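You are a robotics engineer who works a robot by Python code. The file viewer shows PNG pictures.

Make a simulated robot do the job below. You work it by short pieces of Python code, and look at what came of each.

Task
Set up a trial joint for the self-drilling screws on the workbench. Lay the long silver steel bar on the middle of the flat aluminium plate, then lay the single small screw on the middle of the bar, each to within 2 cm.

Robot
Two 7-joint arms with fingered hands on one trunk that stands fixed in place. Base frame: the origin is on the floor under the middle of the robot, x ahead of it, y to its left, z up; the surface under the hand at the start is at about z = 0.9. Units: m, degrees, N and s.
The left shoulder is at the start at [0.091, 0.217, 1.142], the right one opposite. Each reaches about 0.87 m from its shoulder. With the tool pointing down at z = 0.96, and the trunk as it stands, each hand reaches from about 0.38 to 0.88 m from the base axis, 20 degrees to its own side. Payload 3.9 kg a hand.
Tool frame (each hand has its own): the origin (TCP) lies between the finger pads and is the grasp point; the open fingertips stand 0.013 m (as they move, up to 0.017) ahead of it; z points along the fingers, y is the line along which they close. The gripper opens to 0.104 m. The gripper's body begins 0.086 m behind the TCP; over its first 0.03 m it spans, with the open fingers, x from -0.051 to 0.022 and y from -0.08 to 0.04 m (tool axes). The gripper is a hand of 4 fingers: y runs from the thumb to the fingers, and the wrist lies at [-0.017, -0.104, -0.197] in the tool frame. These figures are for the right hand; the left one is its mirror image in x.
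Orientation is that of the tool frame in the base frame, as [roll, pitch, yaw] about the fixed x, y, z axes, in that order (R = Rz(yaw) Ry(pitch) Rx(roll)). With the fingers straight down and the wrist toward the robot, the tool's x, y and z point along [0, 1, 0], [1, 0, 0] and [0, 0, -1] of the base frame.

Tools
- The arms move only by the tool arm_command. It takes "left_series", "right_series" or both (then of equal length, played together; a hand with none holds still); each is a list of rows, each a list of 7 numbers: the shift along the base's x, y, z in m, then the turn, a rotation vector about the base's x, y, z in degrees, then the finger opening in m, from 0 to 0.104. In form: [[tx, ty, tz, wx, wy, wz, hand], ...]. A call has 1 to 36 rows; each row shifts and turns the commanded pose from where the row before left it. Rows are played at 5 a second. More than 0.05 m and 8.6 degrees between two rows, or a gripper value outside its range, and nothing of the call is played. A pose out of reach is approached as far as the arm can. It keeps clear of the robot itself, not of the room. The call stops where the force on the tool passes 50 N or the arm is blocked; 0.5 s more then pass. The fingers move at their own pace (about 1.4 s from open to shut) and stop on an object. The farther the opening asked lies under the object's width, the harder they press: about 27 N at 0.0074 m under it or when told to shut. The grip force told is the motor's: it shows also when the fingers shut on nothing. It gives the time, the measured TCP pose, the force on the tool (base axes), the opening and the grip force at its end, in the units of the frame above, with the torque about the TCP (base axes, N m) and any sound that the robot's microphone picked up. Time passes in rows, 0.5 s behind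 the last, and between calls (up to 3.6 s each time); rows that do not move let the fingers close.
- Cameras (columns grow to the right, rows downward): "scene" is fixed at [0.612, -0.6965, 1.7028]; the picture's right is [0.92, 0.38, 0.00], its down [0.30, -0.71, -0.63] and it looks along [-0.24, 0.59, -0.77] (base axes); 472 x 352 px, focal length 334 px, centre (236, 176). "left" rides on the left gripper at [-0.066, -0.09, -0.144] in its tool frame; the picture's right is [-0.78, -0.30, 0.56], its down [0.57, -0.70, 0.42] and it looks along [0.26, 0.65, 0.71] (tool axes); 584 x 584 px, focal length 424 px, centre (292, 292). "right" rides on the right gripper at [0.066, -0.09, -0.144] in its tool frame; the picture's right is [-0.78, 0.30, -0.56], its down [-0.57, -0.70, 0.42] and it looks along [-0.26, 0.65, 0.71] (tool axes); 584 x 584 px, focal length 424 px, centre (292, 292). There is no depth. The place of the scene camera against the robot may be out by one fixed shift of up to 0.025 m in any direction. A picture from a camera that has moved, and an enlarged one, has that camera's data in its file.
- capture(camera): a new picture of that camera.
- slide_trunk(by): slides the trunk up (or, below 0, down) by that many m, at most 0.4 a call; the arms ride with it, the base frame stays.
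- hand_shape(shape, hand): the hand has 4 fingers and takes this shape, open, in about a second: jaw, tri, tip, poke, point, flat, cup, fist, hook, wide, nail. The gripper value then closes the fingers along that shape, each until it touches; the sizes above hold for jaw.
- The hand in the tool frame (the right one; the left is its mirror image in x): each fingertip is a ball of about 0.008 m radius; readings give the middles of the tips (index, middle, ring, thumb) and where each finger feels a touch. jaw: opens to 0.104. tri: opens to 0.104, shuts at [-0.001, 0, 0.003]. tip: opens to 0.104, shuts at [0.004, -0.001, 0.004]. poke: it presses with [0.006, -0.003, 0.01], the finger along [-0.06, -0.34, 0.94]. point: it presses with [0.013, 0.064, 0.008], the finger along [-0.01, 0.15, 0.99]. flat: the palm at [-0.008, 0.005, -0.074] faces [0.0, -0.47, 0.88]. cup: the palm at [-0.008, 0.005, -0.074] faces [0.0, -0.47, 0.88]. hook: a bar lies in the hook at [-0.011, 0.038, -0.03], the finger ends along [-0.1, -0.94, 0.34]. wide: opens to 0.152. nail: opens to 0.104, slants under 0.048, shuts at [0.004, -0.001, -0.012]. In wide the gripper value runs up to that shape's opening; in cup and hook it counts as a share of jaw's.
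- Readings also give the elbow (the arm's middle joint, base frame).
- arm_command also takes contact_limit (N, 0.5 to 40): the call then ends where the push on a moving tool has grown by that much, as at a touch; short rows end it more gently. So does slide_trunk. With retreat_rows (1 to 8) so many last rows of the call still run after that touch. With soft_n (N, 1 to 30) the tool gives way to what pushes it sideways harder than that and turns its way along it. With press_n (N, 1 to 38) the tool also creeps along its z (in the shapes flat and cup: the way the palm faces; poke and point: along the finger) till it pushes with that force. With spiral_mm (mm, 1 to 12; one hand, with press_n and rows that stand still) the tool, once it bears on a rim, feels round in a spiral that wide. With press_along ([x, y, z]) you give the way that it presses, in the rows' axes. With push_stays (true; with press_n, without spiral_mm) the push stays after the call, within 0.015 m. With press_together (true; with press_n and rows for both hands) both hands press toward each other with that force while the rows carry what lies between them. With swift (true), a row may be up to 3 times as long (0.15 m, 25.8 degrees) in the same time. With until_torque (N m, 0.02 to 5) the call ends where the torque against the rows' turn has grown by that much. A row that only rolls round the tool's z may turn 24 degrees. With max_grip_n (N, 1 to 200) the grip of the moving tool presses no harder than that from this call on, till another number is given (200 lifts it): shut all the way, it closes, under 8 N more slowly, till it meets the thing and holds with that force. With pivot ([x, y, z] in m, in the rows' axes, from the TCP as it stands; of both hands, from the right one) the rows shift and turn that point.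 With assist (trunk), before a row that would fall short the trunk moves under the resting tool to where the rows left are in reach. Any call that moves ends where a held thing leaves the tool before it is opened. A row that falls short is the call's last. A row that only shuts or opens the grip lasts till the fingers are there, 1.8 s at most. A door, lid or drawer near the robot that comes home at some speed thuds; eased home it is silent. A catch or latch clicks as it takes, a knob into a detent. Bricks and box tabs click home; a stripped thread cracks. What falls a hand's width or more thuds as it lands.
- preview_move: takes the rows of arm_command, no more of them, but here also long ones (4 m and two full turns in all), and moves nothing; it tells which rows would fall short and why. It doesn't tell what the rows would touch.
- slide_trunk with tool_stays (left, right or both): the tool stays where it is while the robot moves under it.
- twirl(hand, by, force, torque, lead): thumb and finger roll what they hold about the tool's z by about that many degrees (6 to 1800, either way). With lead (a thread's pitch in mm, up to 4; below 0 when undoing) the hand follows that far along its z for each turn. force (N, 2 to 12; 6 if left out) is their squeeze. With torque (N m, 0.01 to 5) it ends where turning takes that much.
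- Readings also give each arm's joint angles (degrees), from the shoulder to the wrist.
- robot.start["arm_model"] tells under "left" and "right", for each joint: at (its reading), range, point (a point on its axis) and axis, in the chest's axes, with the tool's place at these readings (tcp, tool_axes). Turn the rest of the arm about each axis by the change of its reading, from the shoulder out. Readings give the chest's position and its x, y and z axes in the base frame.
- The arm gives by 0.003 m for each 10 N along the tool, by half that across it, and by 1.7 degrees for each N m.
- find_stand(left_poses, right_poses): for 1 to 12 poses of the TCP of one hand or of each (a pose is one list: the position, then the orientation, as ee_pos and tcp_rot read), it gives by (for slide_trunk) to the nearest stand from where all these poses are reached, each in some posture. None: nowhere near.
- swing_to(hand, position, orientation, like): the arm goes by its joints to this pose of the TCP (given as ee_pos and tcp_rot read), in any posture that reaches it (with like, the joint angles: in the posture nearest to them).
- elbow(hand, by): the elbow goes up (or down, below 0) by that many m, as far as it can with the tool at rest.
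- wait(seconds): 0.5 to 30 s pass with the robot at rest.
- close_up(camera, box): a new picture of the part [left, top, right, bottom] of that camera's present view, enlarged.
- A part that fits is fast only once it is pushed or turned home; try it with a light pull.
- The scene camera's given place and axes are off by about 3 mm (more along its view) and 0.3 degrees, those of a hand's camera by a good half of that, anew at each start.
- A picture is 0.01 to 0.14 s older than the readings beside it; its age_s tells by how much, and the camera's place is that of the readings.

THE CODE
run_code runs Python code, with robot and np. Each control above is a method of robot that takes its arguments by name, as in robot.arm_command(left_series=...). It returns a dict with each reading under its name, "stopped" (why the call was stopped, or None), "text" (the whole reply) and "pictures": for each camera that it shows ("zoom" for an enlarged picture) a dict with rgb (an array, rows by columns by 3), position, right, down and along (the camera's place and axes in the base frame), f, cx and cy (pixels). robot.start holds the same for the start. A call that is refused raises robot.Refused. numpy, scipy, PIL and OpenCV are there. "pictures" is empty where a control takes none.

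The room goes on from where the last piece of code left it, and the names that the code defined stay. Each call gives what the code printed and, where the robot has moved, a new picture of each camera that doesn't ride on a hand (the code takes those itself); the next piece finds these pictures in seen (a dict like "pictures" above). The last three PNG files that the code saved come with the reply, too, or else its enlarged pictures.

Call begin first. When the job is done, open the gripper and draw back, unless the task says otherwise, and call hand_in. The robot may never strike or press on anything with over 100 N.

Request:
begin()

```text
The code runs in /workdir/runs/start0.
time_s: 0.0
left_ee_pos: [0.5039, 0.0351, 1.1732]
left_tcp_rot: [-180.0, -0.1, 90.1]
left_contact_force: [-0.7, 0.1, 0.3]
left_torque: [0.03, 0.04, -0.03]
left_opening: 0.1036
left_grip_force: 0.1
left_shape: jaw
left_fingertips: [[-0.0128, 0.0589, 0.0025], [0.0112, 0.0608, 0.004], [0.0354, 0.0597, -0.0004], [-0.0002, -0.0594, 0.0012]]
left_joint angles: [91.7, 55.0, -48.0, 120.3, 77.5, -105.2, 79.9]
left_elbow: [0.3326, 0.362, 1.2173]
right_ee_pos: [0.4794, -0.3059, 1.1819]
right_tcp_rot: [-179.9, 0.0, 89.9]
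right_contact_force: [0.6, -0.2, 0.4]
right_torque: [0.01, 0.0, -0.02]
right_opening: 0.1035
right_grip_force: 0.1
right_shape: jaw
right_fingertips: [[0.0116, 0.0588, 0.0029], [-0.0117, 0.06, 0.0038], [-0.0352, 0.0585, 0.0], [-0.0005, -0.06, 0.0001]]
right_joint angles: [15.3, 117.4, 12.0, 101.9, -69.2, 74.2, -158.7]
right_elbow: [0.0874, -0.4767, 1.2679]
trunk travel left (down, up): [-0.575, 0.365]
chest position: [0.0006, 0.0004, 1.1226]
chest axes: [[1.0, 0.0, -0.0002], [0.0, 1.0, 0.0001], [0.0002, -0.0001, 1.0]]
at 0 s; pictures: scene
```

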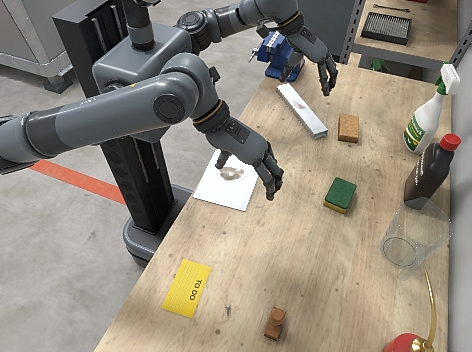

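```python
from PIL import Image
print(robot.start.keys())
def save(p,name,scale=1):
    im=Image.fromarray(p['rgb'].astype(np.uint8))
    if scale!=1: im=im.resize((int(im.width*scale),int(im.height*scale)),Image.LANCZOS)
    im.save(name)
def cam(p): return {k:(np.round(v,4) if k!='rgb' else v.shape) for k,v in p.items() if k in('rgb','position','right','down','along','f','cx','cy')}
r=robot.capture(camera='scene'); S0=r['pictures']['scene']; print(cam(S0)); save(S0,'scene.png',2.5)
r=robot.capture(camera='left'); L0=r['pictures']['left']; print(cam(L0)); save(L0,'left.png',1.5)
r=robot.capture(camera='right'); R0=r['pictures']['right']; print(cam(R0)); save(R0,'right.png',1.5)
print(robot.start['arm_model'])
```

```text
dict_keys(['stopped', 'text', 'time_s', 'left_ee_pos', 'left_tcp_rot', 'left_contact_force', 'left_torque', 'left_opening', 'left_grip_force', 'left_shape', 'left_fingertips', 'left_joint angles', 'left_elbow', 'right_ee_pos', 'right_tcp_rot', 'right_contact_force', 'right_torque', 'right_opening', 'right_grip_force', 'right_shape', 'right_fingertips', 'right_joint angles', 'right_elbow', 'trunk travel left (down, up)', 'chest position', 'chest axes', 'pictures', 'arm_model'])
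{'position': array([ 0.612 , -0.6965,  1.7028]), 'right': array([0.9231, 0.3845, 0.    ]), 'down': array([ 0.2971, -0.7134, -0.6346]), 'along': array([-0.244 ,  0.5858, -0.7728]), 'f': np.float64(334.4), 'cx': np.float64(236.0), 'cy': np.float64(176.0), 'rgb': (352, 472, 3)}
{'position': array([ 0.4143, -0.0312,  1.3188]), 'right': array([-0.2947, -0.7771, -0.5561]), 'down': array([-0.7013,  0.5712, -0.4266]), 'along': array([ 0.6491,  0.2643, -0.7133]), 'f': np.float64(424.2), 'cx': np.float64(292.0), 'cy': np.float64(292.0), 'rgb': (584, 584, 3)}
{'position': array([ 0.3908, -0.2412,  1.3251]), 'right': array([ 0.2973, -0.7754,  0.557 ]), 'down': array([-0.7009, -0.5735, -0.4242]), 'along': array([ 0.6484, -0.2643, -0.7139]), 'f': np.float64(424.2), 'cx': np.float64(292.0), 'cy': np.float64(292.0), 'rgb': (584, 584, 3)}
{'left': {'at': [91.7, 55.02, -48.0, 120.27, 77.47, -105.16, 79.94], 'range': [[-66.0, 170.0], [-23.0, 147.0], [-147.0, 147.0], [2.0, 144.0], [-164.0, 164.0], [-115.0, 115.0], [-172.0, 172.0]], 'point': [[0.0698, 0.1536, 0.0001], [0.0903, 0.2169, 0.0203], [0.1588, 0.2671, 0.0379], [0.3316, 0.3616, 0.0935], [0.3561, 0.2614, 0.1398], [0.3995, 0.052, 0.2483], [0.4326, 0.052, 0.2043]], 'axis': [[0.0, -0.9554, -0.2954], [-0.0299, -0.2953, 0.9549], [-0.7895, -0.579, -0.2038], [0.4325, -0.2891, -0.854], [0.0217, 0.9503, -0.3107], [-0.7861, -0.1758, -0.5926], [-0.602, -0.0004, 0.7985]], 'slides': [False, False, False, False, False, False, False], 'tcp': [0.504, 0.0353, 0.0517], 'tool_axes': [[-0.0011, 1.0, -0.0003], [1.0, 0.0011, 0.0002], [0.0002, -0.0003, -1.0]]}, 'right': {'at': [15.31, 117.37, 12.02, 101.95, -69.2, 74.19, -158.65], 'range': [[-66.0, 170.0], [-23.0, 147.0], [-147.0, 147.0], [2.0, 144.0], [-164.0, 164.0], [-115.0, 115.0], [-172.0, 172.0]], 'point':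 [[0.0698, -0.1534, 0.0001], [0.0752, -0.2227, 0.0008], [0.0712, -0.2999, 0.0402], [0.0882, -0.475, 0.1447], [0.1883, -0.4617, 0.1956], [0.3742, -0.3231, 0.2567], [0.4073, -0.3231, 0.2127]], 'axis': [[0.0, -0.9553, 0.2956], [-0.9645, -0.078, -0.2523], [-0.0467, -0.8899, 0.4538], [-0.4552, 0.4234, 0.7833], [0.8796, 0.3505, 0.3217], [-0.291, 0.9313, -0.219], [0.6018, 0.0002, -0.7987]], 'slides': [False, False, False, False, False, False, False], 'tcp': [0.4786, -0.3063, 0.0601], 'tool_axes': [[-0.0003, 1.0, 0.0], [1.0, 0.0003, -0.0001], [-0.0001, 0.0, -1.0]]}}
at 0 s; pictures: scene.png, left.png, right.png
```

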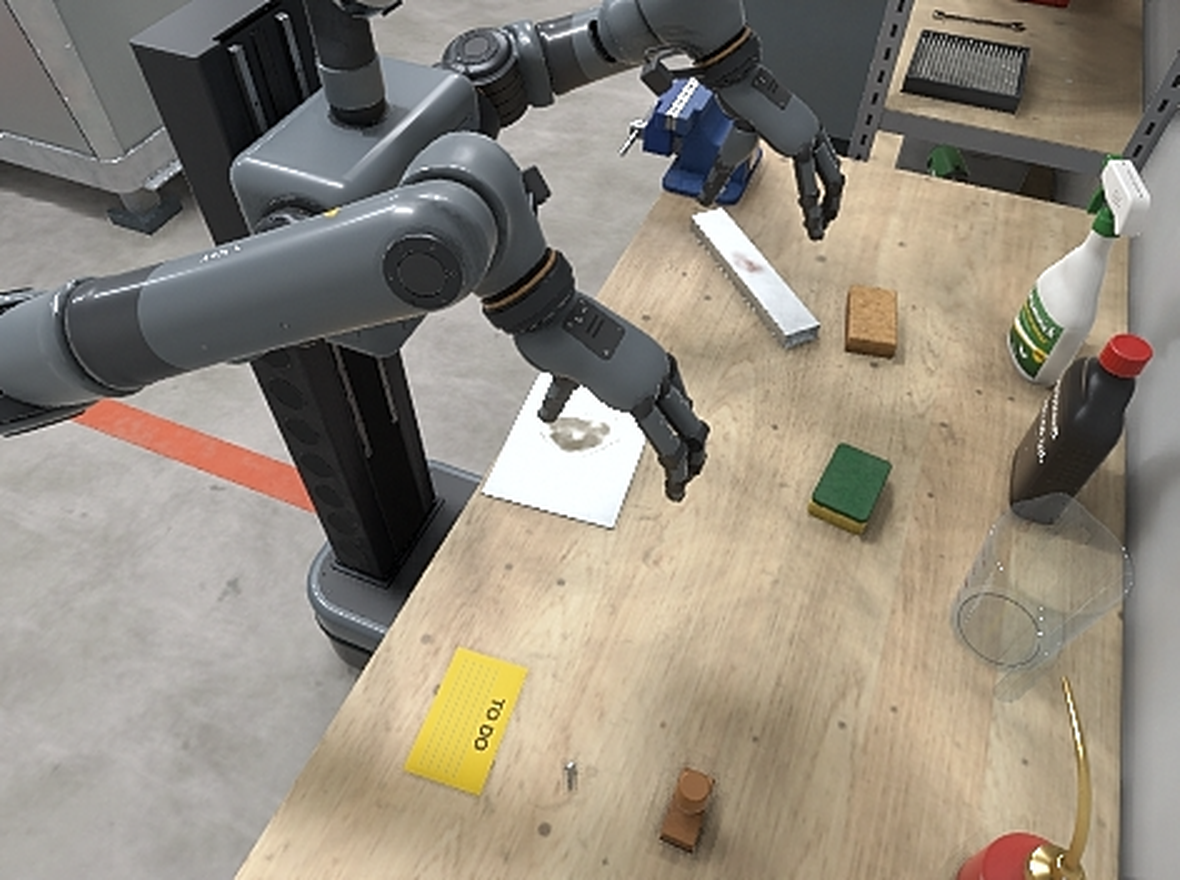

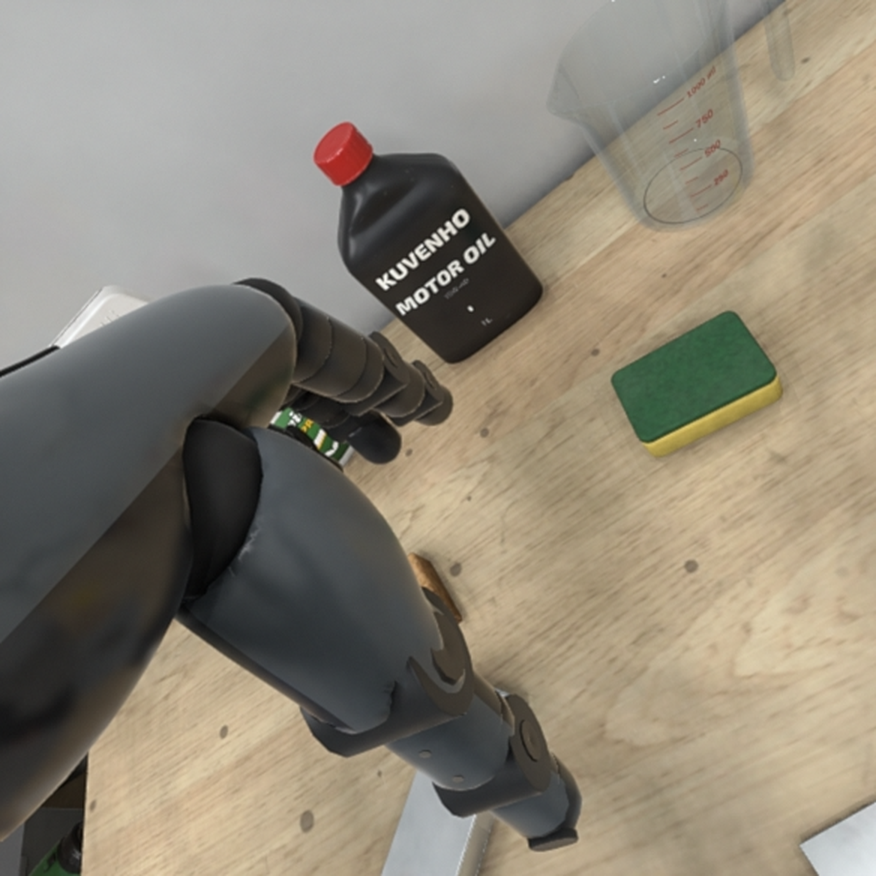

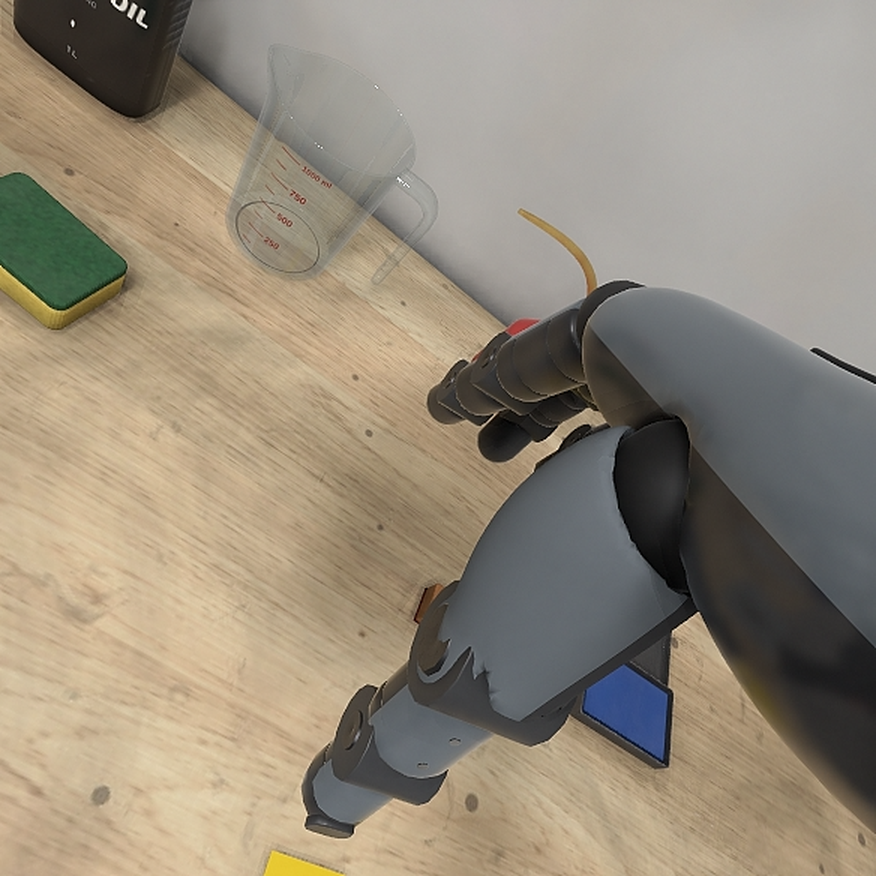

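```python
def zoom(camera,box,name):
    r=robot.close_up(camera=camera,box=box); p=r['pictures']['zoom']; save(p,name); print(name,cam(p)); return p
Zb=zoom('scene',[262,70,342,150],'zb.png')
Zp=zoom('scene',[180,135,270,225],'zp.png')
Zs=zoom('scene',[198,280,258,340],'zs.png')
```

```text
zb.png {'position': array([ 0.612 , -0.6965,  1.7028]), 'right': array([0.9231, 0.3845, 0.    ]), 'down': array([ 0.2971, -0.7134, -0.6346]), 'along': array([-0.244 ,  0.5858, -0.7728]), 'f': np.float64(1471.1), 'cx': np.float64(-54.4), 'cy': np.float64(466.4), 'rgb': (352, 472, 3)}
zp.png {'position': array([ 0.612 , -0.6965,  1.7028]), 'right': array([0.9231, 0.3845, 0.    ]), 'down': array([ 0.2971, -0.7134, -0.6346]), 'along': array([-0.244 ,  0.5858, -0.7728]), 'f': np.float64(1307.7), 'cx': np.float64(279.0), 'cy': np.float64(160.4), 'rgb': (352, 472, 3)}
zs.png {'position': array([ 0.612 , -0.6965,  1.7028]), 'right': array([0.9231, 0.3845, 0.    ]), 'down': array([ 0.2971, -0.7134, -0.6346]), 'along': array([-0.244 ,  0.5858, -0.7728]), 'f': np.float64(1961.5), 'cx': np.float64(282.9), 'cy': np.float64(-610.1), 'rgb': (352, 472, 3)}
at 0 s; pictures: zb.png, zp.png, zs.png
```

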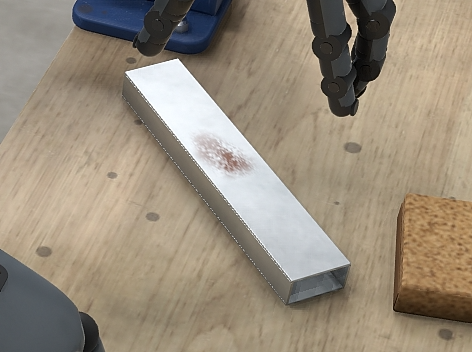

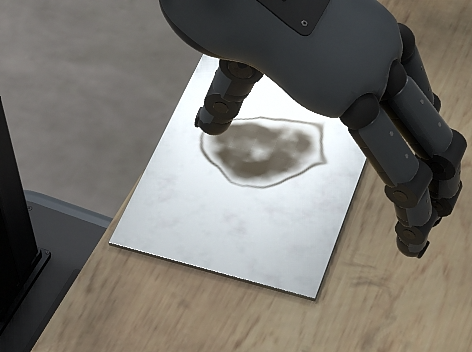

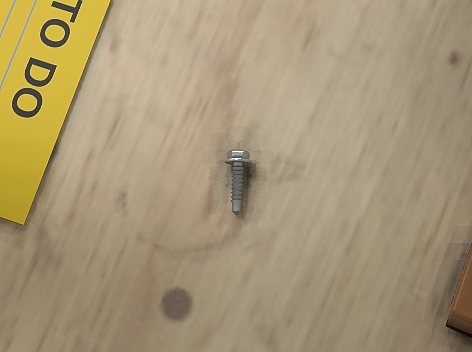

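```python
np.set_printoptions(precision=4,suppress=True)
def ray(p,u,v):
    d=np.array(p['along'])+np.array(p['right'])*(u-p['cx'])/p['f']+np.array(p['down'])*(v-p['cy'])/p['f']
    return np.array(p['position']),d/np.linalg.norm(d)
def onz(p,u,v,z):
    o,d=ray(p,u,v); return o+d*(z-o[2])/d[2]
def proj(p,X):
    d=np.array(X)-np.array(p['position']); zz=d@np.array(p['along'])
    return np.array([p['cx']+p['f']*(d@np.array(p['right']))/zz,p['cy']+p['f']*(d@np.array(p['down']))/zz])
def tri(*obs):
    A=np.zeros((3,3));b=np.zeros(3)
    for p,u,v in obs:
        o,d=ray(p,u,v);M=np.eye(3)-np.outer(d,d);A+=M;b+=M@o
    X=np.linalg.solve(A,b)
    return X,[np.round(proj(p,X)-[u,v],1) for p,u,v in obs]
for z in (0.92,0.925):
  c=[onz(Zb,*uv,z) for uv in [(125,72),(178,58),(350,263),(291,281)]]
  print(np.array(c),np.mean(c,0),[np.linalg.norm(c[i]-c[(i+1)%4]) for i in range(4)])
print('bottom',onz(Zb,288,305,0.9),onz(Zb,344,287,0.9))
print('plate',[onz(Zp,*uv,0.903) for uv in [(109,243),(315,298),(203,54),(367,160)]])
print('screw',onz(Zs,238,150,0.904),onz(Zs,237,214,0.902))
print('sponge', tri((S0,845/2.5,443/2.5),(L0,612/1.5,378/1.5)))
print('knot', onz(L0,691/1.5,566/1.5,0.9), onz(R0,100/1.5,795/1.5,0.9), onz(R0,471/1.5,802/1.5,0.9), onz(Zs,176,303,0.9))
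print(onz(R0,272/1.5,851/1.5,0.9),onz(S0,527/2.5,668/2.5,0.9))
```

```text
[[0.3378 0.3737 0.92  ]
 [0.375  0.4116 0.92  ]
 [0.5762 0.2064 0.92  ]
 [0.5389 0.169  0.92  ]] [0.457  0.2902 0.92  ] [np.float64(0.053082403157729476), np.float64(0.2874586136611478), np.float64(0.05283963779428229), np.float64(0.2869733561858278)]
[[0.3396 0.3669 0.925 ]
 [0.3765 0.4046 0.925 ]
 [0.5764 0.2006 0.925 ]
 [0.5394 0.1634 0.925 ]] [0.458  0.2839 0.925 ] [np.float64(0.05274334846203651), np.float64(0.28562252134087984), np.float64(0.052502133720481424), np.float64(0.28514036336399706)]
bottom [0.5415 0.1638 0.9   ] [0.5771 0.2004 0.9   ]
plate [array([ 0.2723, -0.2136,  0.903 ]), array([ 0.4335, -0.1999,  0.903 ]), array([ 0.2551, -0.0072,  0.903 ]), array([ 0.4236, -0.0631,  0.903 ])]
screw [ 0.4944 -0.4608  0.904 ] [ 0.5035 -0.483   0.902 ]
sponge (array([ 0.656 , -0.0384,  0.9879]), [array([ 3.9, -2.2]), array([12.4,  4.8])])
knot [ 0.5747 -0.0024  0.9   ] [ 0.4239 -0.3005  0.9   ] [ 0.5113 -0.5311  0.9   ] [ 0.4948 -0.5216  0.9   ]
[ 0.4342 -0.4039  0.9   ] [ 0.4146 -0.389   0.9   ]
at 0 s; pictures: none, as the robot has not moved
```

```python
from scipy.spatial.transform import Rotation as Rot
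state=dict(robot.start)
def upd(r):
    global state
    for k,v in r.items():
        if k not in('pictures',): state[k]=v
    return r
def Rm(rpy): return Rot.from_euler('xyz',rpy,degrees=True)
def pose(h): return np.array(state[h+'_ee_pos'],float),Rm(state[h+'_tcp_rot'])
def down(a): return Rm([180,0,90+a])   # a: heading of tool y
def rows_to(h,pos,R=None,grip=None,step=0.03,astep=6,frm=None):
    p0,R0_=pose(h) if frm is None else frm
    if R is None: R=R0_
    if grip is None: grip=G[h]
    d=np.array(pos)-p0; w=(R*R0_.inv()).as_rotvec(degrees=True)
    n=int(max(1,np.ceil(np.linalg.norm(d)/step),np.ceil(np.linalg.norm(w)/astep)))
    return [list(map(float,list(d/n)+list(w/n)))+[float(grip)] for _ in range(n)]
G={'left':0.104,'right':0.104}
def show(h,r):
    print('stopped:',r['stopped'],'| pos',r[h+'_ee_pos'],'rot',r[h+'_tcp_rot'],'F',r[h+'_contact_force'],'T',r[h+'_torque'],'open',r[h+'_opening'],'gf',r[h+'_grip_force'],'\n   q',r[h+'_joint angles'],'elbow',r[h+'_elbow'],'chest',r.get('chest position'))
    for l in r['text'].split('\n'):
        if any(s in l.lower() for s in('sound','touch','short','heard')): print('   ',l)
def go(h,pos,R=None,grip=None,step=0.03,astep=6,**kw):
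    rows=rows_to(h,pos,R,grip,step,astep)
    if grip is not None: G[h]=grip
    while rows:
        r=upd(robot.arm_command(**{h+'_series':rows[:36]},**kw)); rows=rows[36:]
        if r['stopped']: break
    show(h,r); return r
def prev(h,wps):
    rows=[];frm=pose(h)
    for p,R in wps:
        rows+=rows_to(h,p,R,frm=frm,step=0.05,astep=8.5); frm=(np.array(p),R)
    print(len(rows)); r=robot.preview_move(**{h+'_series':rows}); print(r['text']); return r
def snap(c,name,scale=1.5):
    p=robot.capture(camera=c)['pictures'][c]; save(p,name,scale); return p
prev('left',[([0.47,0.275,1.10],down(44.5)),([0.47,0.275,0.915],down(44.5)),([0.47,0.275,1.0],down(44.5)),([0.36,-0.12,1.0],down(5)),([0.36,-0.12,0.92],down(5))])
for a in (5,-20,-45,-85):
    print(a,robot.find_stand(left_poses=[[0.47,0.275,0.915,180,0,134.5],[0.36,-0.12,0.92,180,0,90+a]])['text'])
```

```text
23
left hand would fall short: row 13, 14, 15, 16, 17, 18, 19, 20, 21 (row 13: joint 4, 6 at its end (1 is at the shoulder); short by 0.025 m and 3.0 degrees; another posture of the arm reaches the last pose; with assist the robot looks for a place from which the rows are in reach)
left fingertips at the last pose, as now bent (base frame): [[0.42, -0.127, 0.917], [0.419, -0.104, 0.916], [0.417, -0.08, 0.92], [0.3, -0.125, 0.919]]
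5 by: 0.0
-20 by: 0.0
-45 by: 0.0
-85 by: 0.0
at 0 s; pictures: scene
```

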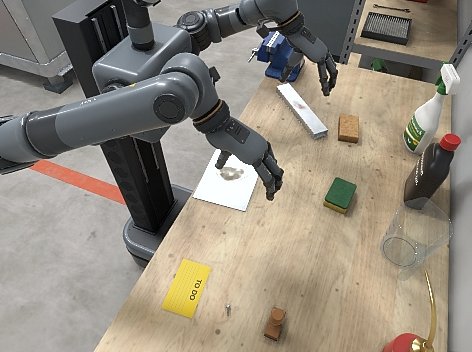

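```python
from scipy.optimize import least_squares
AM=robot.start['arm_model']
def fk(h,q,chest=None):
    m=AM[h]; T=np.eye(4); pts=[]
    for i in range(7):
        a=np.array(m['axis'][i]);a/=np.linalg.norm(a);p=np.array(m['point'][i])
        pts.append((T@np.r_[p,1])[:3])
        R=Rot.from_rotvec(a*np.radians(q[i]-m['at'][i])).as_matrix()
        Ti=np.eye(4);Ti[:3,:3]=R;Ti[:3,3]=p-R@p; T=T@Ti
    c=np.array(state['chest position'] if chest is None else chest)
    return (T@np.r_[m['tcp'],1])[:3]+c, Rot.from_matrix(T[:3,:3]@np.array(m['tool_axes']).T), np.array(pts)+c
print(fk('left',state['left_joint angles'])[0],fk('left',state['left_joint angles'])[1].as_euler('xyz',degrees=True))
def ik(h,pos,R,q0,chest=None,w=0.002):
    rg=np.array(AM[h]['range']);mid=rg.mean(1);half=(rg[:,1]-rg[:,0])/2
    def f(q):
        p,Rr,_=fk(h,q,chest)
        return np.r_[(p-pos)*10,(Rr*R.inv()).as_rotvec()*2,w*10*((q-mid)/half)**3]
    s=least_squares(f,np.clip(q0,rg[:,0]+.1,rg[:,1]-.1),bounds=(rg[:,0],rg[:,1]))
    p,Rr,pts=fk(h,s.x,chest)
    return s.x,np.linalg.norm(p-pos),pts[3]
for dz in (0,0.1,0.2,0.3):
    ch=np.array([0,0,1.1226+dz]); print('dz',dz)
    q=np.array(state['left_joint angles'])
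    for p,R in [([0.47,0.275,1.05],down(44.5)),([0.47,0.275,0.915],down(44.5)),([0.42,0.1,1.0],down(25)),([0.36,-0.12,1.0],down(5)),([0.36,-0.12,0.92],down(5))]:
        q,e,el=ik('left',np.array(p),R,q,ch); print('  ',p,np.round(q),round(e,4),el)
```

```text
[0.5043 0.0356 1.1741] [-179.9787   -0.0526   90.0007]
dz 0
   [0.47, 0.275, 1.05] [ 88.  99. -71. 144.  76. -96. 107.] 0.0 [0.159  0.4851 1.2315]
   [0.47, 0.275, 0.915] [ 42.  88. -51. 144.  48. -96. 113.] 0.0 [0.1767 0.4969 1.1333]
   [0.42, 0.1, 1.0] [  74.   60.  -58.  144.   68. -115.  116.] 0.0145 [0.3138 0.4036 1.142 ]
   [0.36, -0.12, 1.0] [126.  32. -89. 132.  84. -82. 131.] 0.0 [0.3185 0.2083 1.3289]
   [0.36, -0.12, 0.92] [116.  25. -96. 131.  70. -83. 138.] 0.0 [0.3512 0.1887 1.2723]
dz 0.1
   [0.47, 0.275, 1.05] [  38.   86.  -40.  144.   53. -101.  109.] 0.0001 [0.1763 0.497  1.226 ]
   [0.47, 0.275, 0.915] [ 20.  71. -47. 135.  24. -96. 107.] 0.0 [0.1612 0.4831 1.1257]
   [0.42, 0.1, 1.0] [  48.   53.  -63.  144.   33. -115.  110.] 0.0086 [0.2815 0.4067 1.122 ]
   [0.36, -0.12, 1.0] [112.  24. -98. 131.  67. -84. 139.] 0.0 [0.359  0.1855 1.3531]
   [0.36, -0.12, 0.92] [  95.   18. -103.  125.   50.  -90.  139.] 0.0 [0.3792 0.1863 1.254 ]
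dz 0.2
   [0.47, 0.275, 1.05] [ 28.  78. -50. 139.  33. -96. 111.] 0.0 [0.1726 0.4924 1.2703]
   [0.47, 0.275, 0.915] [ -8.  14. -20. 114. -23. -86.  64.] 0.0 [0.0534 0.2846 1.0391]
   [0.42, 0.1, 1.0] [ -9.   0. -41. 125. -38. -97.  51.] 0.0 [0.0459 0.2046 1.0336]
   [0.36, -0.12, 1.0] [   4.   -8.  -67.  107.  -36. -101.   62.] 0.0 [0.0984 0.153  1.042 ]
   [0.36, -0.12, 0.92] [  4.  -2. -70. 100. -33. -92.  72.] 0.0 [0.1004 0.1853 1.036 ]
dz 0.3
   [0.47, 0.275, 1.05] [ -7.  11. -17. 118. -24. -90.  59.] 0.0 [0.0611 0.2682 1.1357]
   [0.47, 0.275, 0.915] [ -7.  22. -28.  99. -21. -73.  80.] 0.0 [0.056  0.3177 1.1482]
   [0.42, 0.1, 1.0] [-11.  11. -44. 115. -33. -84.  66.] 0.0 [0.0349 0.2579 1.1361]
   [0.36, -0.12, 1.0] [  5.  -1. -70.  97. -32. -90.  74.] 0.0 [0.1034 0.1915 1.1356]
   [0.36, -0.12, 0.92] [  8.   2. -74.  86. -29. -81.  86.] 0.0 [0.1201 0.2048 1.1367]
at 0 s; pictures: none, as the robot has not moved
```

```python
r=upd(robot.slide_trunk(by=0.25)); show('left',r); show('right',r)
Zp2=zoom('scene',[180,135,270,225],'zp.png')
L1=snap('left','left.png');R1=snap('right','right.png')
```

```text
stopped: None | pos [0.505, 0.0342, 1.4227] rot [-180.0, -0.1, 90.1] F [-0.2, -0.3, -0.8] T [-0.03, -0.02, -0.02] open 0.1036 gf 0.0 
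   q [91.9, 55.0, -48.0, 120.1, 77.6, -105.2, 79.9] elbow [0.332, 0.3588, 1.4658] chest [0.0, 0.0008, 1.3695]
stopped: None | pos [0.4795, -0.3069, 1.4323] rot [-179.9, 0.0, 89.9] F [-0.3, -0.6, 0.8] T [-0.01, -0.02, 0.0] open 0.1035 gf 0.1 
   q [14.9, 117.7, 12.3, 101.6, -68.8, 74.1, -158.9] elbow [0.0874, -0.4734, 1.5189] chest [0.0, 0.0008, 1.3695]
zp.png {'position': array([ 0.612 , -0.6965,  1.7028]), 'right': array([0.9231, 0.3845, 0.    ]), 'down': array([ 0.2971, -0.7134, -0.6346]), 'along': array([-0.244 ,  0.5858, -0.7728]), 'f': np.float64(1307.7), 'cx': np.float64(279.0), 'cy': np.float64(160.4), 'rgb': (352, 472, 3)}
at 4 s; pictures: scene, zp.png, left.png, right.png
```

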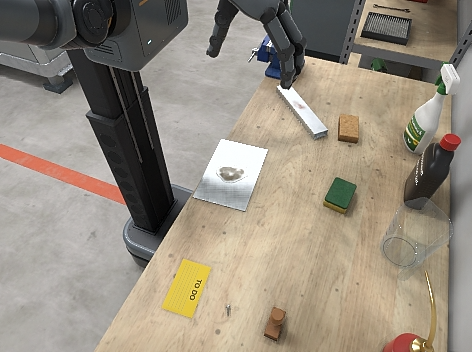

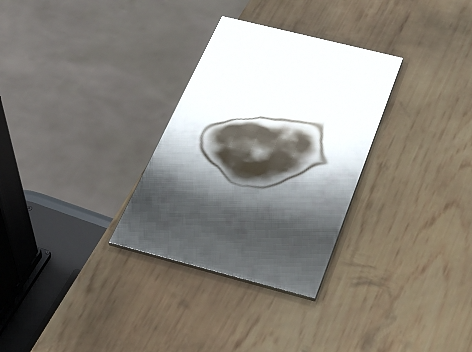

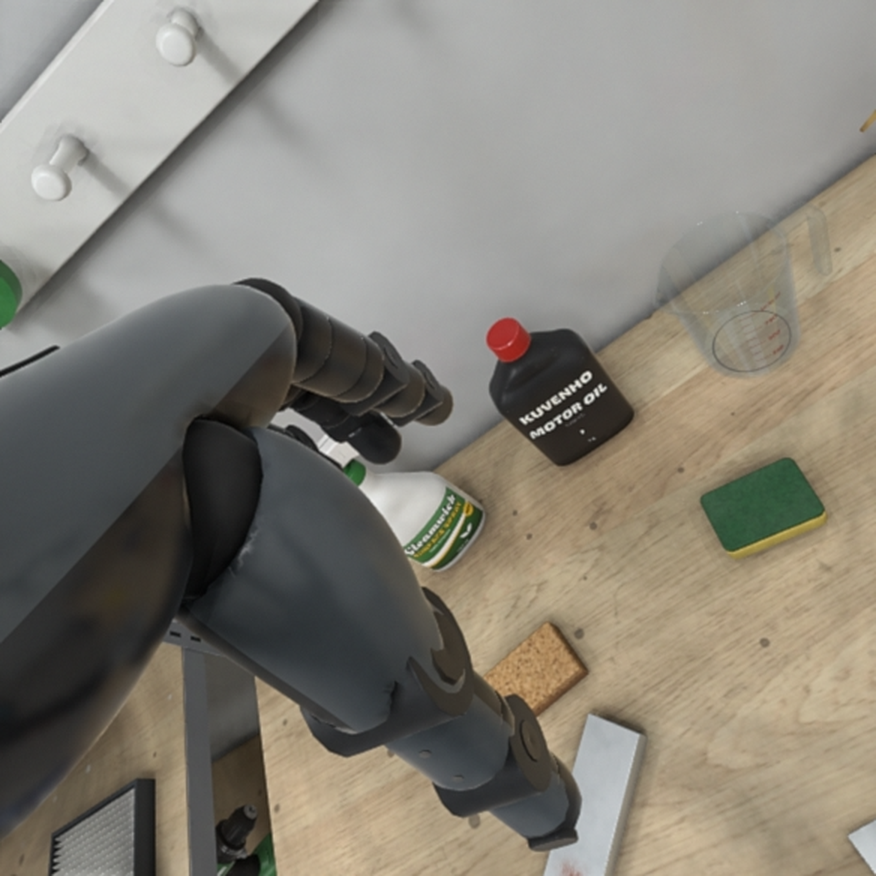

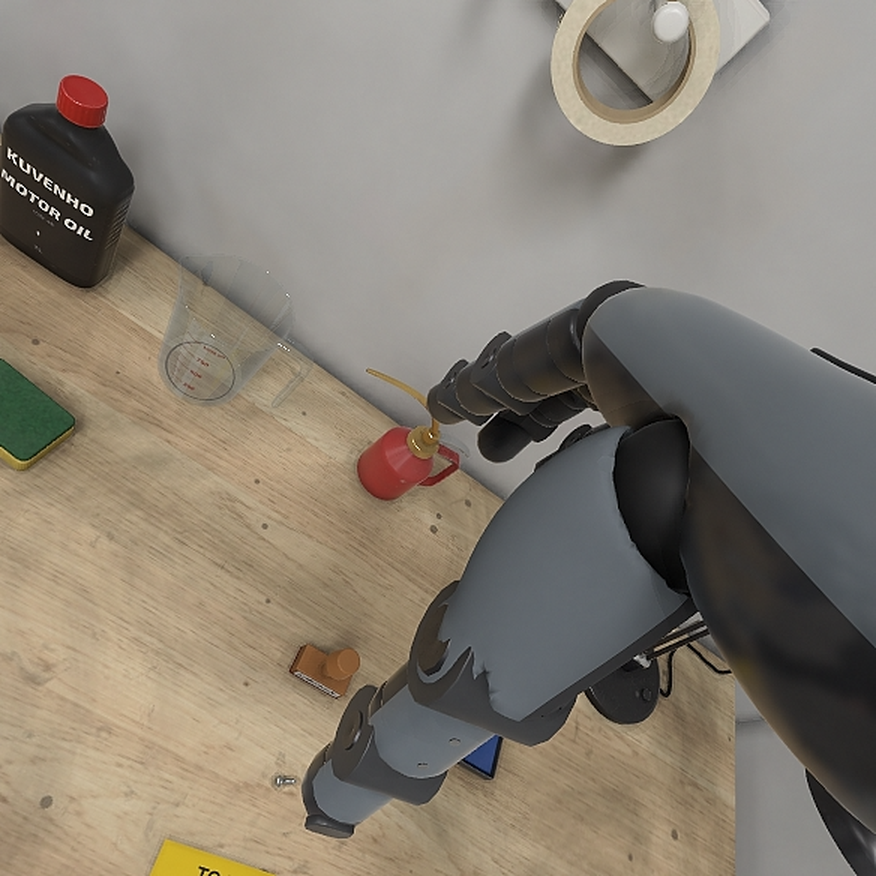

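```python
k=1.5
print('knotA',tri((L0,691/k,566/k),(L1,765/k,642/k)))
print('knotB',tri((R0,100/k,795/k),(R1,46/k,801/k)))
print('knotC',tri((R0,380/k,527/k),(R1,268/k,601/k)))
print('knotD',tri((L0,456/k,569/k),(L1,579/k,633/k)))
print('plate corner',tri((L0,801/k,845/k),(L1,849/k,836/k)))
print('card',tri((R0,272/k,851/k),(R1,166/k,840/k)))
pc=[onz(Zp2,*uv,0.903) for uv in [(109,243),(315,298),(403,58),(223,16)]]
print(np.array(pc),np.mean(pc,0),[np.linalg.norm(pc[i]-pc[(i+1)%4]) for i in range(4)])
print('bar end',onz(L1,590/k,714/k,0.925),onz(L1,641/k,734/k,0.925))
print('screw',onz(R1,285/k,781/k,0.903))
```

```text
knotA (array([ 0.5703, -0.0032,  0.9117]), [array([0., 0.]), array([-0.,  0.])])
knotB (array([ 0.4245, -0.3004,  0.8991]), [array([ 0.2, -0.8]), array([-0.1,  0.6])])
knotC (array([ 0.6633, -0.3839,  0.896 ]), [array([0.1, 0. ]), array([-0., -0.])])
knotD (array([0.6658, 0.1518, 0.9045]), [array([-0.2,  0.5]), array([ 0.1, -0.4])])
plate corner (array([0.4235, 0.0271, 0.9125]), [array([0.6, 1.6]), array([-0.4, -1. ])])
card (array([ 0.4345, -0.4048,  0.8976]), [array([0., 0.]), array([-0., -0.])])
[[ 0.2723 -0.2136  0.903 ]
 [ 0.4335 -0.1999  0.903 ]
 [ 0.4132  0.0535  0.903 ]
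 [ 0.252   0.0411  0.903 ]] [ 0.3428 -0.0797  0.903 ] [np.float64(0.16181445493554727), np.float64(0.2542376334781488), np.float64(0.16171597045751204), np.float64(0.2555970684419457)]
bar end [0.5836 0.1724 0.925 ] [0.5476 0.1354 0.925 ]
screw [ 0.5151 -0.4826  0.903 ]
at 4 s; pictures: none, as the robot has not moved
```

```python
P=np.array([0.40,0.27,1.15])
q,e,el=ik('left',P,down(44.5),np.array([-7,11,-17,118,-24,-90,59.])); print(q,e,el)
P=np.array([0.45,0.30,1.13])
q,e,el=ik('left',P,down(30),np.array([-7,11,-17,118,-24,-90,59.])); print(q,e,el)
try:
    r=upd(robot.swing_to(hand='left',position=P.tolist(),orientation=[180,0,120],like=q.tolist())); show('left',r)
    L2=snap('left','left.png')
except robot.Refused as ex: print(ex)
```

```text
[  -1.0768   -9.6895  -13.7228  139.7739  -42.7256 -110.1985   29.5642] 3.1353997939168235e-05 [0.0936 0.1684 1.0853]
[   1.8211    1.7715   -3.8995  135.536   -18.913  -104.816    24.7041] 2.5426970580613933e-05 [0.109  0.2305 1.0816]
stopped: None | pos [0.4486, 0.2998, 1.1303] rot [179.8, 0.1, 120.0] F [-0.3, -0.3, 0.8] T [0.02, -0.01, 0.01] open 0.1036 gf 0.1 
   q [-2.1, 40.2, -11.4, 140.7, 9.5, -103.2, 58.7] elbow [0.0888, 0.4059, 1.1429] chest [0.0009, 0.0011, 1.3725]
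at 7 s; pictures: scene, left.png
```

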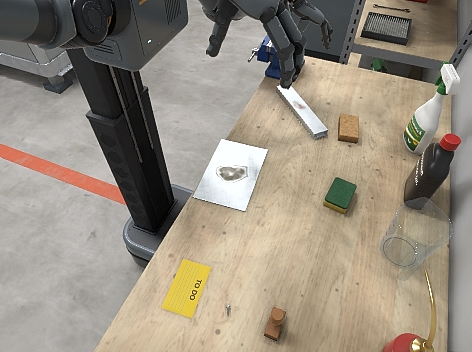

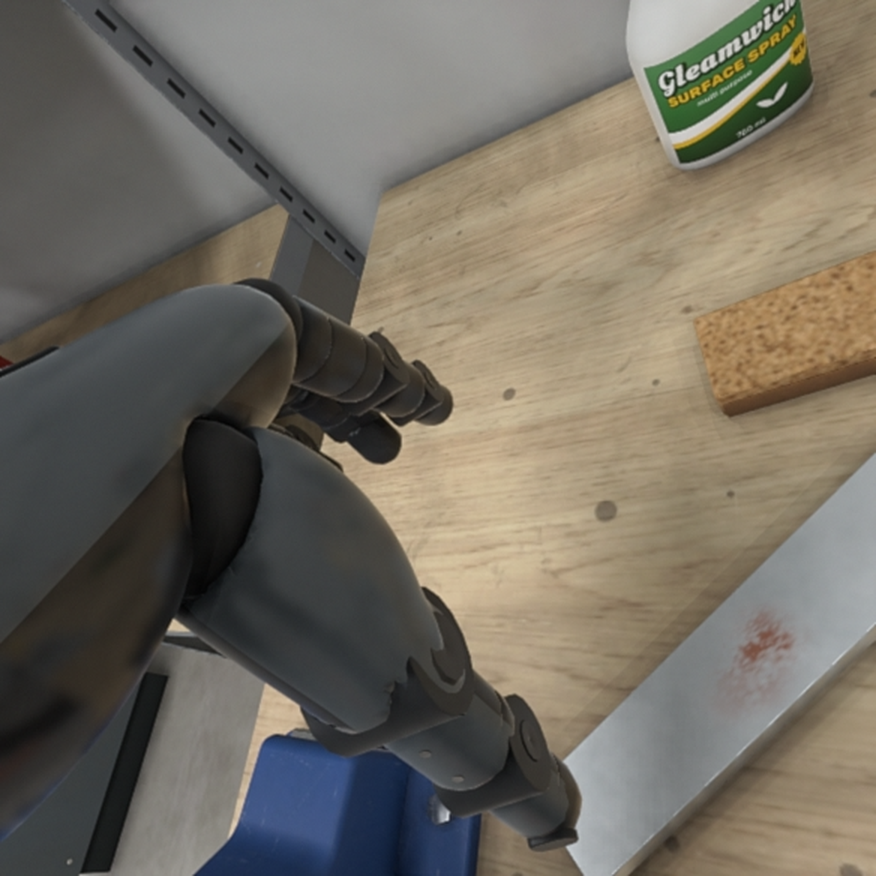

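```python
def campred(h,pos,R):
    s=-1 if h=='left' else 1
    M=R.as_matrix()
    rt=np.array([-0.7771,-0.2947*1,0.5561]) if h=='left' else np.array([-0.7754,0.2973,-0.557])
    dn=np.array([0.5712,-0.7013,0.4266]) if h=='left' else np.array([-0.5735,-0.7009,0.4242])
    al=np.array([0.2643,0.6491,0.7133]) if h=='left' else np.array([-0.2643,0.6484,0.7139])
    return dict(position=np.array(pos)+M@np.array([s*0.066,-0.09,-0.144]),right=M@rt,down=M@dn,along=M@al,f=424.2,cx=292,cy=292)
barc=np.array([[0.3396,0.3669,0.925],[0.3765,0.4046,0.925],[0.5764,0.2006,0.925],[0.5394,0.1634,0.925]])+[0.01,-0.025,0]
for P,a in [([0.45,0.30,1.13],30),([0.45,0.2,1.15],44),([0.45,0.15,1.15],44),([0.47,0.15,1.15],60),([0.45,0.2,1.2],50)]:
    c=campred('left',P,down(a)); print(P,a,[np.round(proj(c,x)*1.5) for x in barc])
prev('left',[([0.47,0.17,1.13],down(50))])
```

```text
[0.45, 0.3, 1.13] 30 [array([581., 895.]), array([517., 795.]), array([916., 405.]), array([1038.,  464.])]
[0.45, 0.2, 1.15] 44 [array([416., 773.]), array([393., 694.]), array([773., 457.]), array([840., 529.])]
[0.45, 0.15, 1.15] 44 [array([362., 743.]), array([345., 671.]), array([684., 449.]), array([737., 515.])]
[0.47, 0.15, 1.15] 60 [array([356., 676.]), array([355., 605.]), array([736., 482.]), array([770., 567.])]
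[0.45, 0.2, 1.2] 50 [array([454., 748.]), array([437., 675.]), array([813., 498.]), array([869., 573.])]
3
every row is in reach
left fingertips at the last pose, as now bent (base frame): [[0.518, 0.208, 1.126], [0.501, 0.223, 1.126], [0.483, 0.239, 1.13], [0.433, 0.124, 1.129]]
at 7 s; pictures: scene
```

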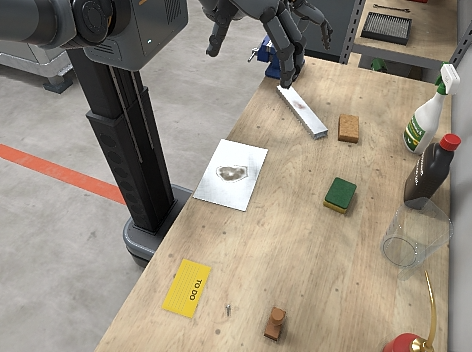

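```python
go('left',[0.47,0.21,1.13],down(44.5)); L3=snap('left','left.png')
```

```text
stopped: None | pos [0.471, 0.2109, 1.1309] rot [-179.8, -0.3, 134.3] F [-0.5, 0.2, 0.1] T [0.0, -0.04, 0.01] open 0.1036 gf 0.1 
   q [29.7, 57.3, -44.6, 137.3, 27.0, -115.1, 105.3] elbow [0.2142, 0.443, 1.2417] chest [0.0001, -0.0007, 1.3723]
at 9 s; pictures: scene, left.png
```

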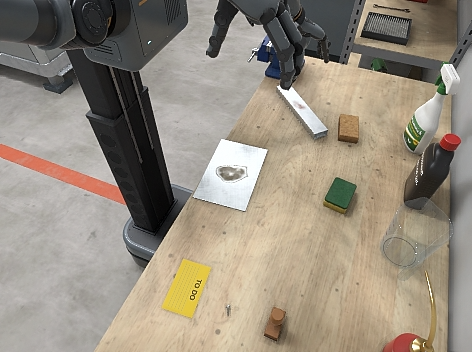

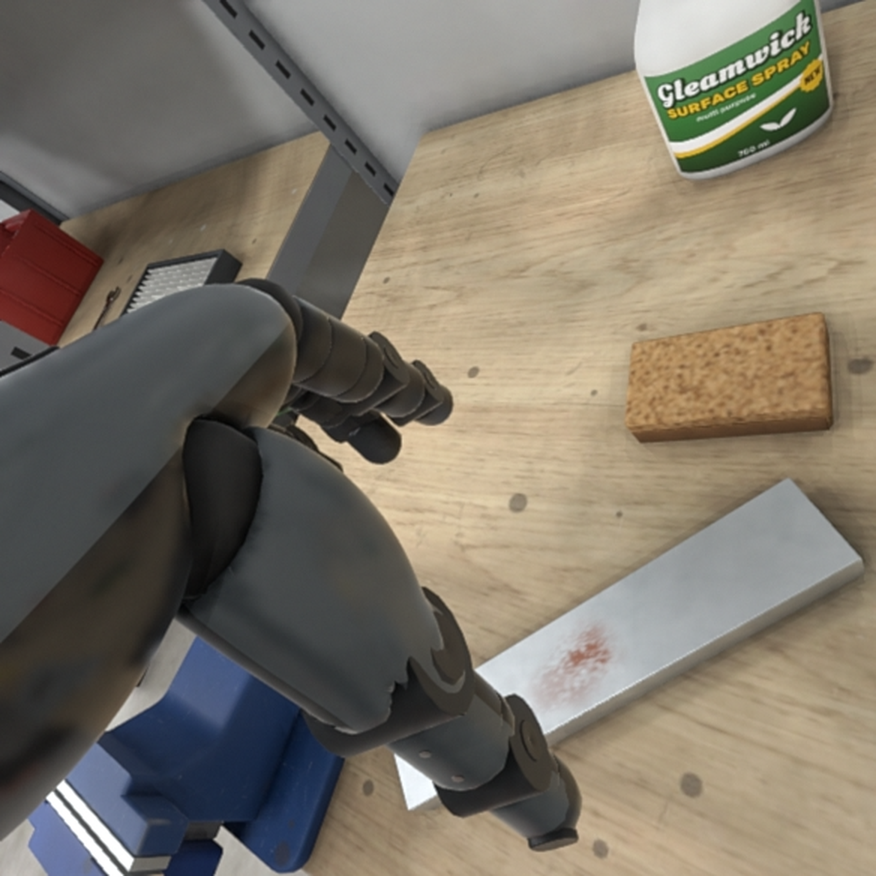

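```python
print('knot',tri((L2,606/k,510/k),(L3,518/k,502/k)))
print('knot',tri((L2,509/k,394/k),(L3,473/k,372/k)))
print('knot',tri((L2,731/k,494/k),(L3,619/k,514/k)))
print('knot',tri((L1,579/k,633/k),(L3,860/k,366/k),(L0,456/k,569/k)))
print('corner far',tri((L1,590/k,714/k),(L3,789/k,478/k)))
print('corner near',tri((L1,641/k,734/k),(L3,862/k,560/k)))
for z in (0.92,0.925,0.93):
    c=[onz(L3,u/k,v/k,z) for u,v in [(789,478),(862,560),(409,808)]]
    print(np.array(c),(c[0]+c[2])/2,np.linalg.norm(c[0]-c[1]),np.linalg.norm(c[2]-c[1]),np.degrees(np.arctan2(*(c[1]-c[2])[[1,0]])))
    print('  L2 edge', onz(L2,563/k,760/k,z),onz(L2,875/k,453/k,z),onz(L2,615/k,870/k,z),onz(L2,875/k,622/k,z))
```

```text
knot (array([0.5551, 0.3451, 0.8979]), [array([-0.3, -0.4]), array([0.1, 0.5])])
knot (array([0.6604, 0.4271, 0.8972]), [array([-0.2, -0.3]), array([0.1, 0.4])])
knot (array([0.5583, 0.2693, 0.8984]), [array([-0.4, -0.6]), array([0.2, 0.7])])
knot (array([0.6666, 0.1527, 0.9021]), [array([ 0. , -0.3]), array([ 0.3, -0.5]), array([0. , 0.7])])
corner far (array([0.5818, 0.1702, 0.9339]), [array([-0.5, -0.2]), array([0.7, 0.9])])
corner near (array([0.5484, 0.1359, 0.9241]), [array([-0.4, -0.4]), array([0.3, 1. ])])
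[[0.5877 0.1737 0.92  ]
 [0.5501 0.1366 0.92  ]
 [0.3523 0.3398 0.92  ]] [0.47   0.2567 0.92  ] 0.05279362042920274 0.28360069499585544 -45.76345481535977
  L2 edge [0.4056 0.3574 0.92  ] [0.5638 0.1967 0.92  ] [0.3616 0.3283 0.92  ] [0.4802 0.2081 0.92  ]
[[0.5858 0.1726 0.925 ]
 [0.5488 0.1361 0.925 ]
 [0.3537 0.3364 0.925 ]] [0.4698 0.2545 0.925 ] 0.05204878944120611 0.2795995565224376 -45.76345481535977
  L2 edge [0.4056 0.3551 0.925 ] [0.5615 0.1967 0.925 ] [0.3622 0.3264 0.925 ] [0.4791 0.208  0.925 ]
[[0.5839 0.1716 0.93  ]
 [0.5474 0.1355 0.93  ]
 [0.3551 0.333  0.93  ]] [0.4695 0.2523 0.93  ] 0.051303958453209404 0.27559841804901986 -45.76345481535977
  L2 edge [0.4056 0.3529 0.93  ] [0.5592 0.1968 0.93  ] [0.3628 0.3246 0.93  ] [0.4781 0.2078 0.93  ]
at 9 s; pictures: none, as the robot has not moved
```

```python
platec=np.array(pc)+[0.014,-0.022,0]
rng=np.random.default_rng(0)
def allik(h,P,R,n=12,chest=None):
    rg=np.array(AM[h]['range']);out=[]
    for i in range(n):
        q,e,el=ik(h,np.array(P),R,rng.uniform(rg[:,0],rg[:,1])*0.8,chest)
        if e<1e-3 and not any(np.abs(q-o[0]).max()<10 for o in out): out.append((q,el))
    for q,el in out: print('    ',np.round(q),el)
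    return out
for P,a in [([0.42,-0.26,1.2],90),([0.40,-0.27,1.25],80)]:
    c=campred('right',P,down(a)); print(P,a,[np.round(proj(c,x)*1.5) for x in platec]); allik('right',P,down(a))
for a in (22,-158):
    print('screw',a); allik('right',[0.515,-0.483,0.9],down(a))
for a in (5,22,50,95):
    print('place',a); allik('right',[0.357,-0.10,0.93],down(a))
```

```text
[0.42, -0.26, 1.2] 90 [array([-15., 555.]), array([235., 665.]), array([355., 396.]), array([193., 292.])]
     [ 38. 103. -47. 111. -42.  66.  98.] [ 0.1249 -0.5028  1.4402]
     [ 133.   -3.  144.  107.  -98.  -98. -152.] [ 0.3058 -0.0843  1.5436]
     [139.   4. 146. 128.  72.  90.  10.] [ 0.2878 -0.105   1.5831]
     [  9.  87.   2. 125. 123. -77. -52.] [ 0.1182 -0.5106  1.3627]
     [-30. 124.  10. 109. -21.  58.  82.] [ 0.1291 -0.4674  1.516 ]
[0.4, -0.27, 1.25] 80 [array([ -7., 604.]), array([237., 662.]), array([308., 393.]), array([137., 316.])]
     [-14.  98.  16. 112. -48.  72. 113.] [ 0.0835 -0.5102  1.417 ]
     [ -8.  89.  27. 129. 126. -77. -42.] [ 0.0819 -0.5138  1.3787]
     [148.   5. 141. 133.  69.  90.  18.] [ 0.2524 -0.1039  1.6168]
     [ 141.   -1.  141.  113. -101.  -98. -145.] [ 0.2782 -0.0842  1.58  ]
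     [ 47. 118. -56. 118. -33.  62. 101.] [ 0.0761 -0.4884  1.4939]
screw 22
     [ 26.  79. -74.  71. -15.  19.  91.] [ 0.1561 -0.4961  1.3114]
     [ -1.  54.  -9.  84.  73. -45. -31.] [ 0.0971 -0.4549  1.1984]
screw -158
     [ 62.   8. 102.  47.  79.  87. -64.] [ 0.3425 -0.2457  1.2445]
     [ 57.  42. -91.  17. -88.  91. -36.] [ 0.3179 -0.3565  1.2679]
     [ 59.  48. -93.  47.  94. -90. 169.] [ 0.312  -0.3785  1.286 ]
place 5
     [-16.  34. -50. 127. -21. -66.  54.] [ 0.0027 -0.3628  1.1256]
     [  77.   50. -114.  128. -163.   69.  -62.] [ 0.3392 -0.3661  1.3607]
place 22
     [ -6.  49. -56. 130.  -8. -57.  51.] [ 0.0558 -0.4275  1.1656]
     [ -27.   18.  -15.  127. -164.   59.  172.] [-0.0475 -0.301   1.1162]
     [  23.   64.  -62.  129. -164.   55. -121.] [ 0.1746 -0.466   1.2468]
place 50
     [ 106.   30. -146.  129.  164.   43.  -41.] [ 0.3711 -0.2434  1.4648]
     [ 24.  70. -81. 130.   7. -35.  47.] [ 0.1641 -0.4786  1.2652]
     [ -21.   22.  -12.  119. -140.   63.  140.] [-0.0138 -0.3254  1.1124]
     [  49.   71.  -86.  122. -145.   29. -143.] [ 0.2321 -0.4659  1.3217]
place 95
     [ 12.  56. -48. 125.  69. -57. -45.] [ 0.1421 -0.4488  1.2021]
     [ 100.   43. -140.  108. -145.  -14. -140.] [ 0.3587 -0.3121  1.4525]
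     [ 35.  65. -72. 105. -80.  39. 110.] [ 0.2103 -0.4609  1.2704]
at 9 s; pictures: none, as the robot has not moved
```

```python
P=[0.43,-0.23,1.22]
c=campred('right',P,down(85)); print([np.round(proj(c,x)*1.5) for x in platec])
q,e,el=ik('right',np.array(P),down(85),np.array([9,87,2,125,123,-77,-52.])); print(q,e,el)
try:
    r=upd(robot.swing_to(hand='right',position=P,orientation=[180,0,175],like=q.tolist())); show('right',r)
    R2=snap('right','right.png')
except robot.Refused as ex: print(ex)
```

```text
[array([-90., 619.]), array([188., 703.]), array([302., 408.]), array([121., 313.])]
[ 16.6964  85.6165  -2.396  127.663  119.7511 -74.6777 -41.5905] 9.098147282175966e-06 [ 0.1352 -0.5078  1.3624]
stopped: None | pos [0.4301, -0.23, 1.2196] rot [-179.9, -0.1, 175.0] F [0.7, -0.3, 0.6] T [-0.02, -0.04, 0.01] open 0.1039 gf 0.1 
   q [16.6, 85.6, -2.8, 127.6, 119.5, -74.5, -41.7] elbow [0.1366, -0.5064, 1.3621] chest [0.0011, -0.001, 1.374]
at 13 s; pictures: scene, right.png
```

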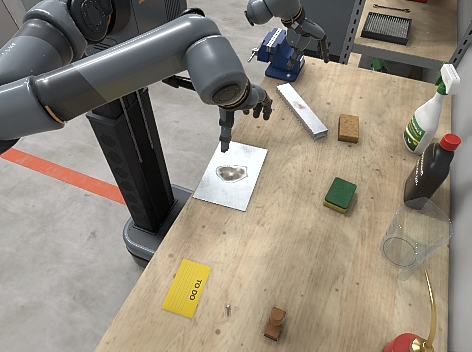

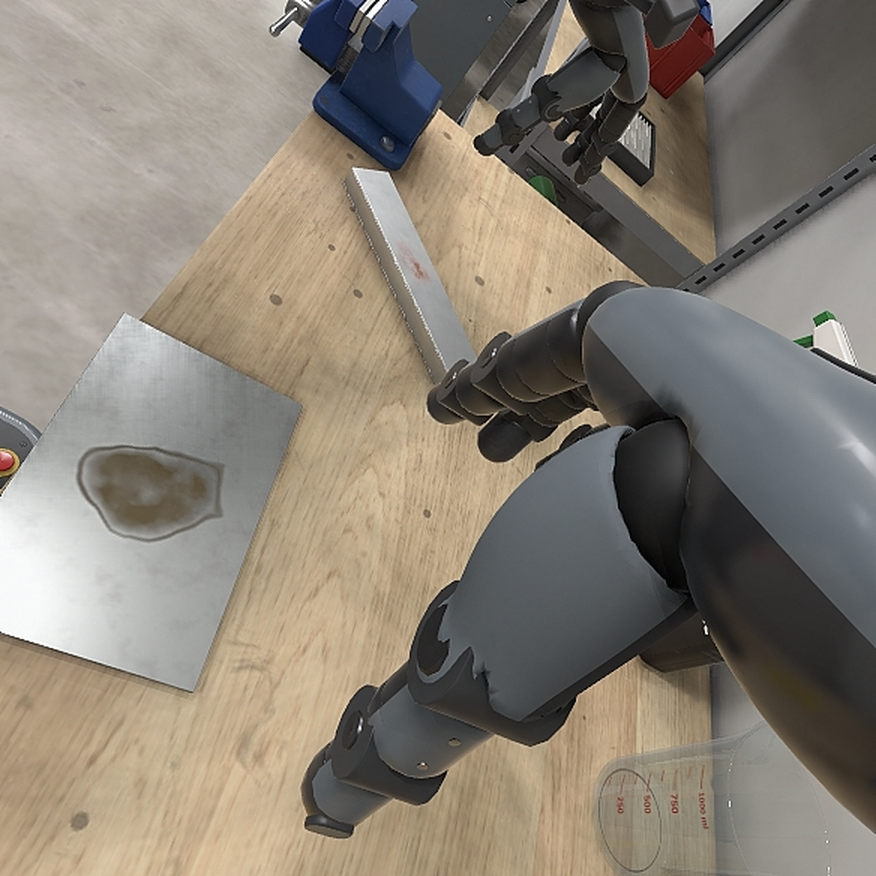

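```python
c=[onz(R2,u/k,v/k,0.903) for u,v in [(193,690),(302,405),(126,313)]]
print(np.array(c),(c[0]+c[2])/2,np.linalg.norm(c[0]-c[1]),np.linalg.norm(c[2]-c[1]),np.degrees(np.arctan2(*(c[1]-c[0])[[1,0]])))
print('corner',tri((L0,801/k,845/k),(L1,849/k,836/k),(R2,302/k,405/k)))
print('knotB',tri((R0,100/k,795/k),(R1,46/k,801/k),(R2,79/k,821/k)))
print('knotA',tri((L0,691/k,566/k),(L1,765/k,642/k),(R2,427/k,513/k)))
print('knot',tri((L2,606/k,510/k),(L3,518/k,502/k),(R2,480/k,281/k)))
print('barcorner',tri((L3,409/k,808/k),(R2,353/k,168/k)))
for P,a in [([0.47,-0.50,1.05],22),([0.45,-0.52,1.05],22)]:
    cc=campred('right',P,down(a)); print(P,a,np.round(proj(cc,[0.515,-0.483,0.9])*1.5))
prev('right',[([0.47,-0.45,1.2],down(22)),([0.47,-0.51,1.06],down(22))])
```

```text
[[ 0.4441 -0.2139  0.903 ]
 [ 0.424   0.0328  0.903 ]
 [ 0.2673  0.0205  0.903 ]] [ 0.3557 -0.0967  0.903 ] 0.24749281249141464 0.15712952910900072 94.67063767474747
corner (array([0.4233, 0.0274, 0.9101]), [array([0.8, 1.9]), array([-0.4, -0.7]), array([0.2, 0.2])])
knotB (array([ 0.4226, -0.2997,  0.8965]), [array([-2.8,  1.4]), array([-2.,  2.]), array([3.6, 4.1])])
knotA (array([ 0.5706, -0.0029,  0.908 ]), [array([0.6, 1. ]), array([0.1, 0.4]), array([0.9, 0.6])])
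knot (array([0.5524, 0.342 , 0.9044]), [array([ 0.3, -0.4]), array([-1. ,  1.1]), array([0.3, 0.5])])
barcorner (array([0.3533, 0.3356, 0.9271]), [array([-0.9,  0.9]), array([0.2, 0.6])])
[0.47, -0.5, 1.05] 22 [296. 571.]
[0.45, -0.52, 1.05] 22 [301. 518.]
12
every row is in reach
right fingertips at the last pose, as now bent (base frame): [[0.52, -0.477, 1.057], [0.53, -0.498, 1.056], [0.539, -0.52, 1.06], [0.414, -0.532, 1.059]]
at 13 s; pictures: scene
```

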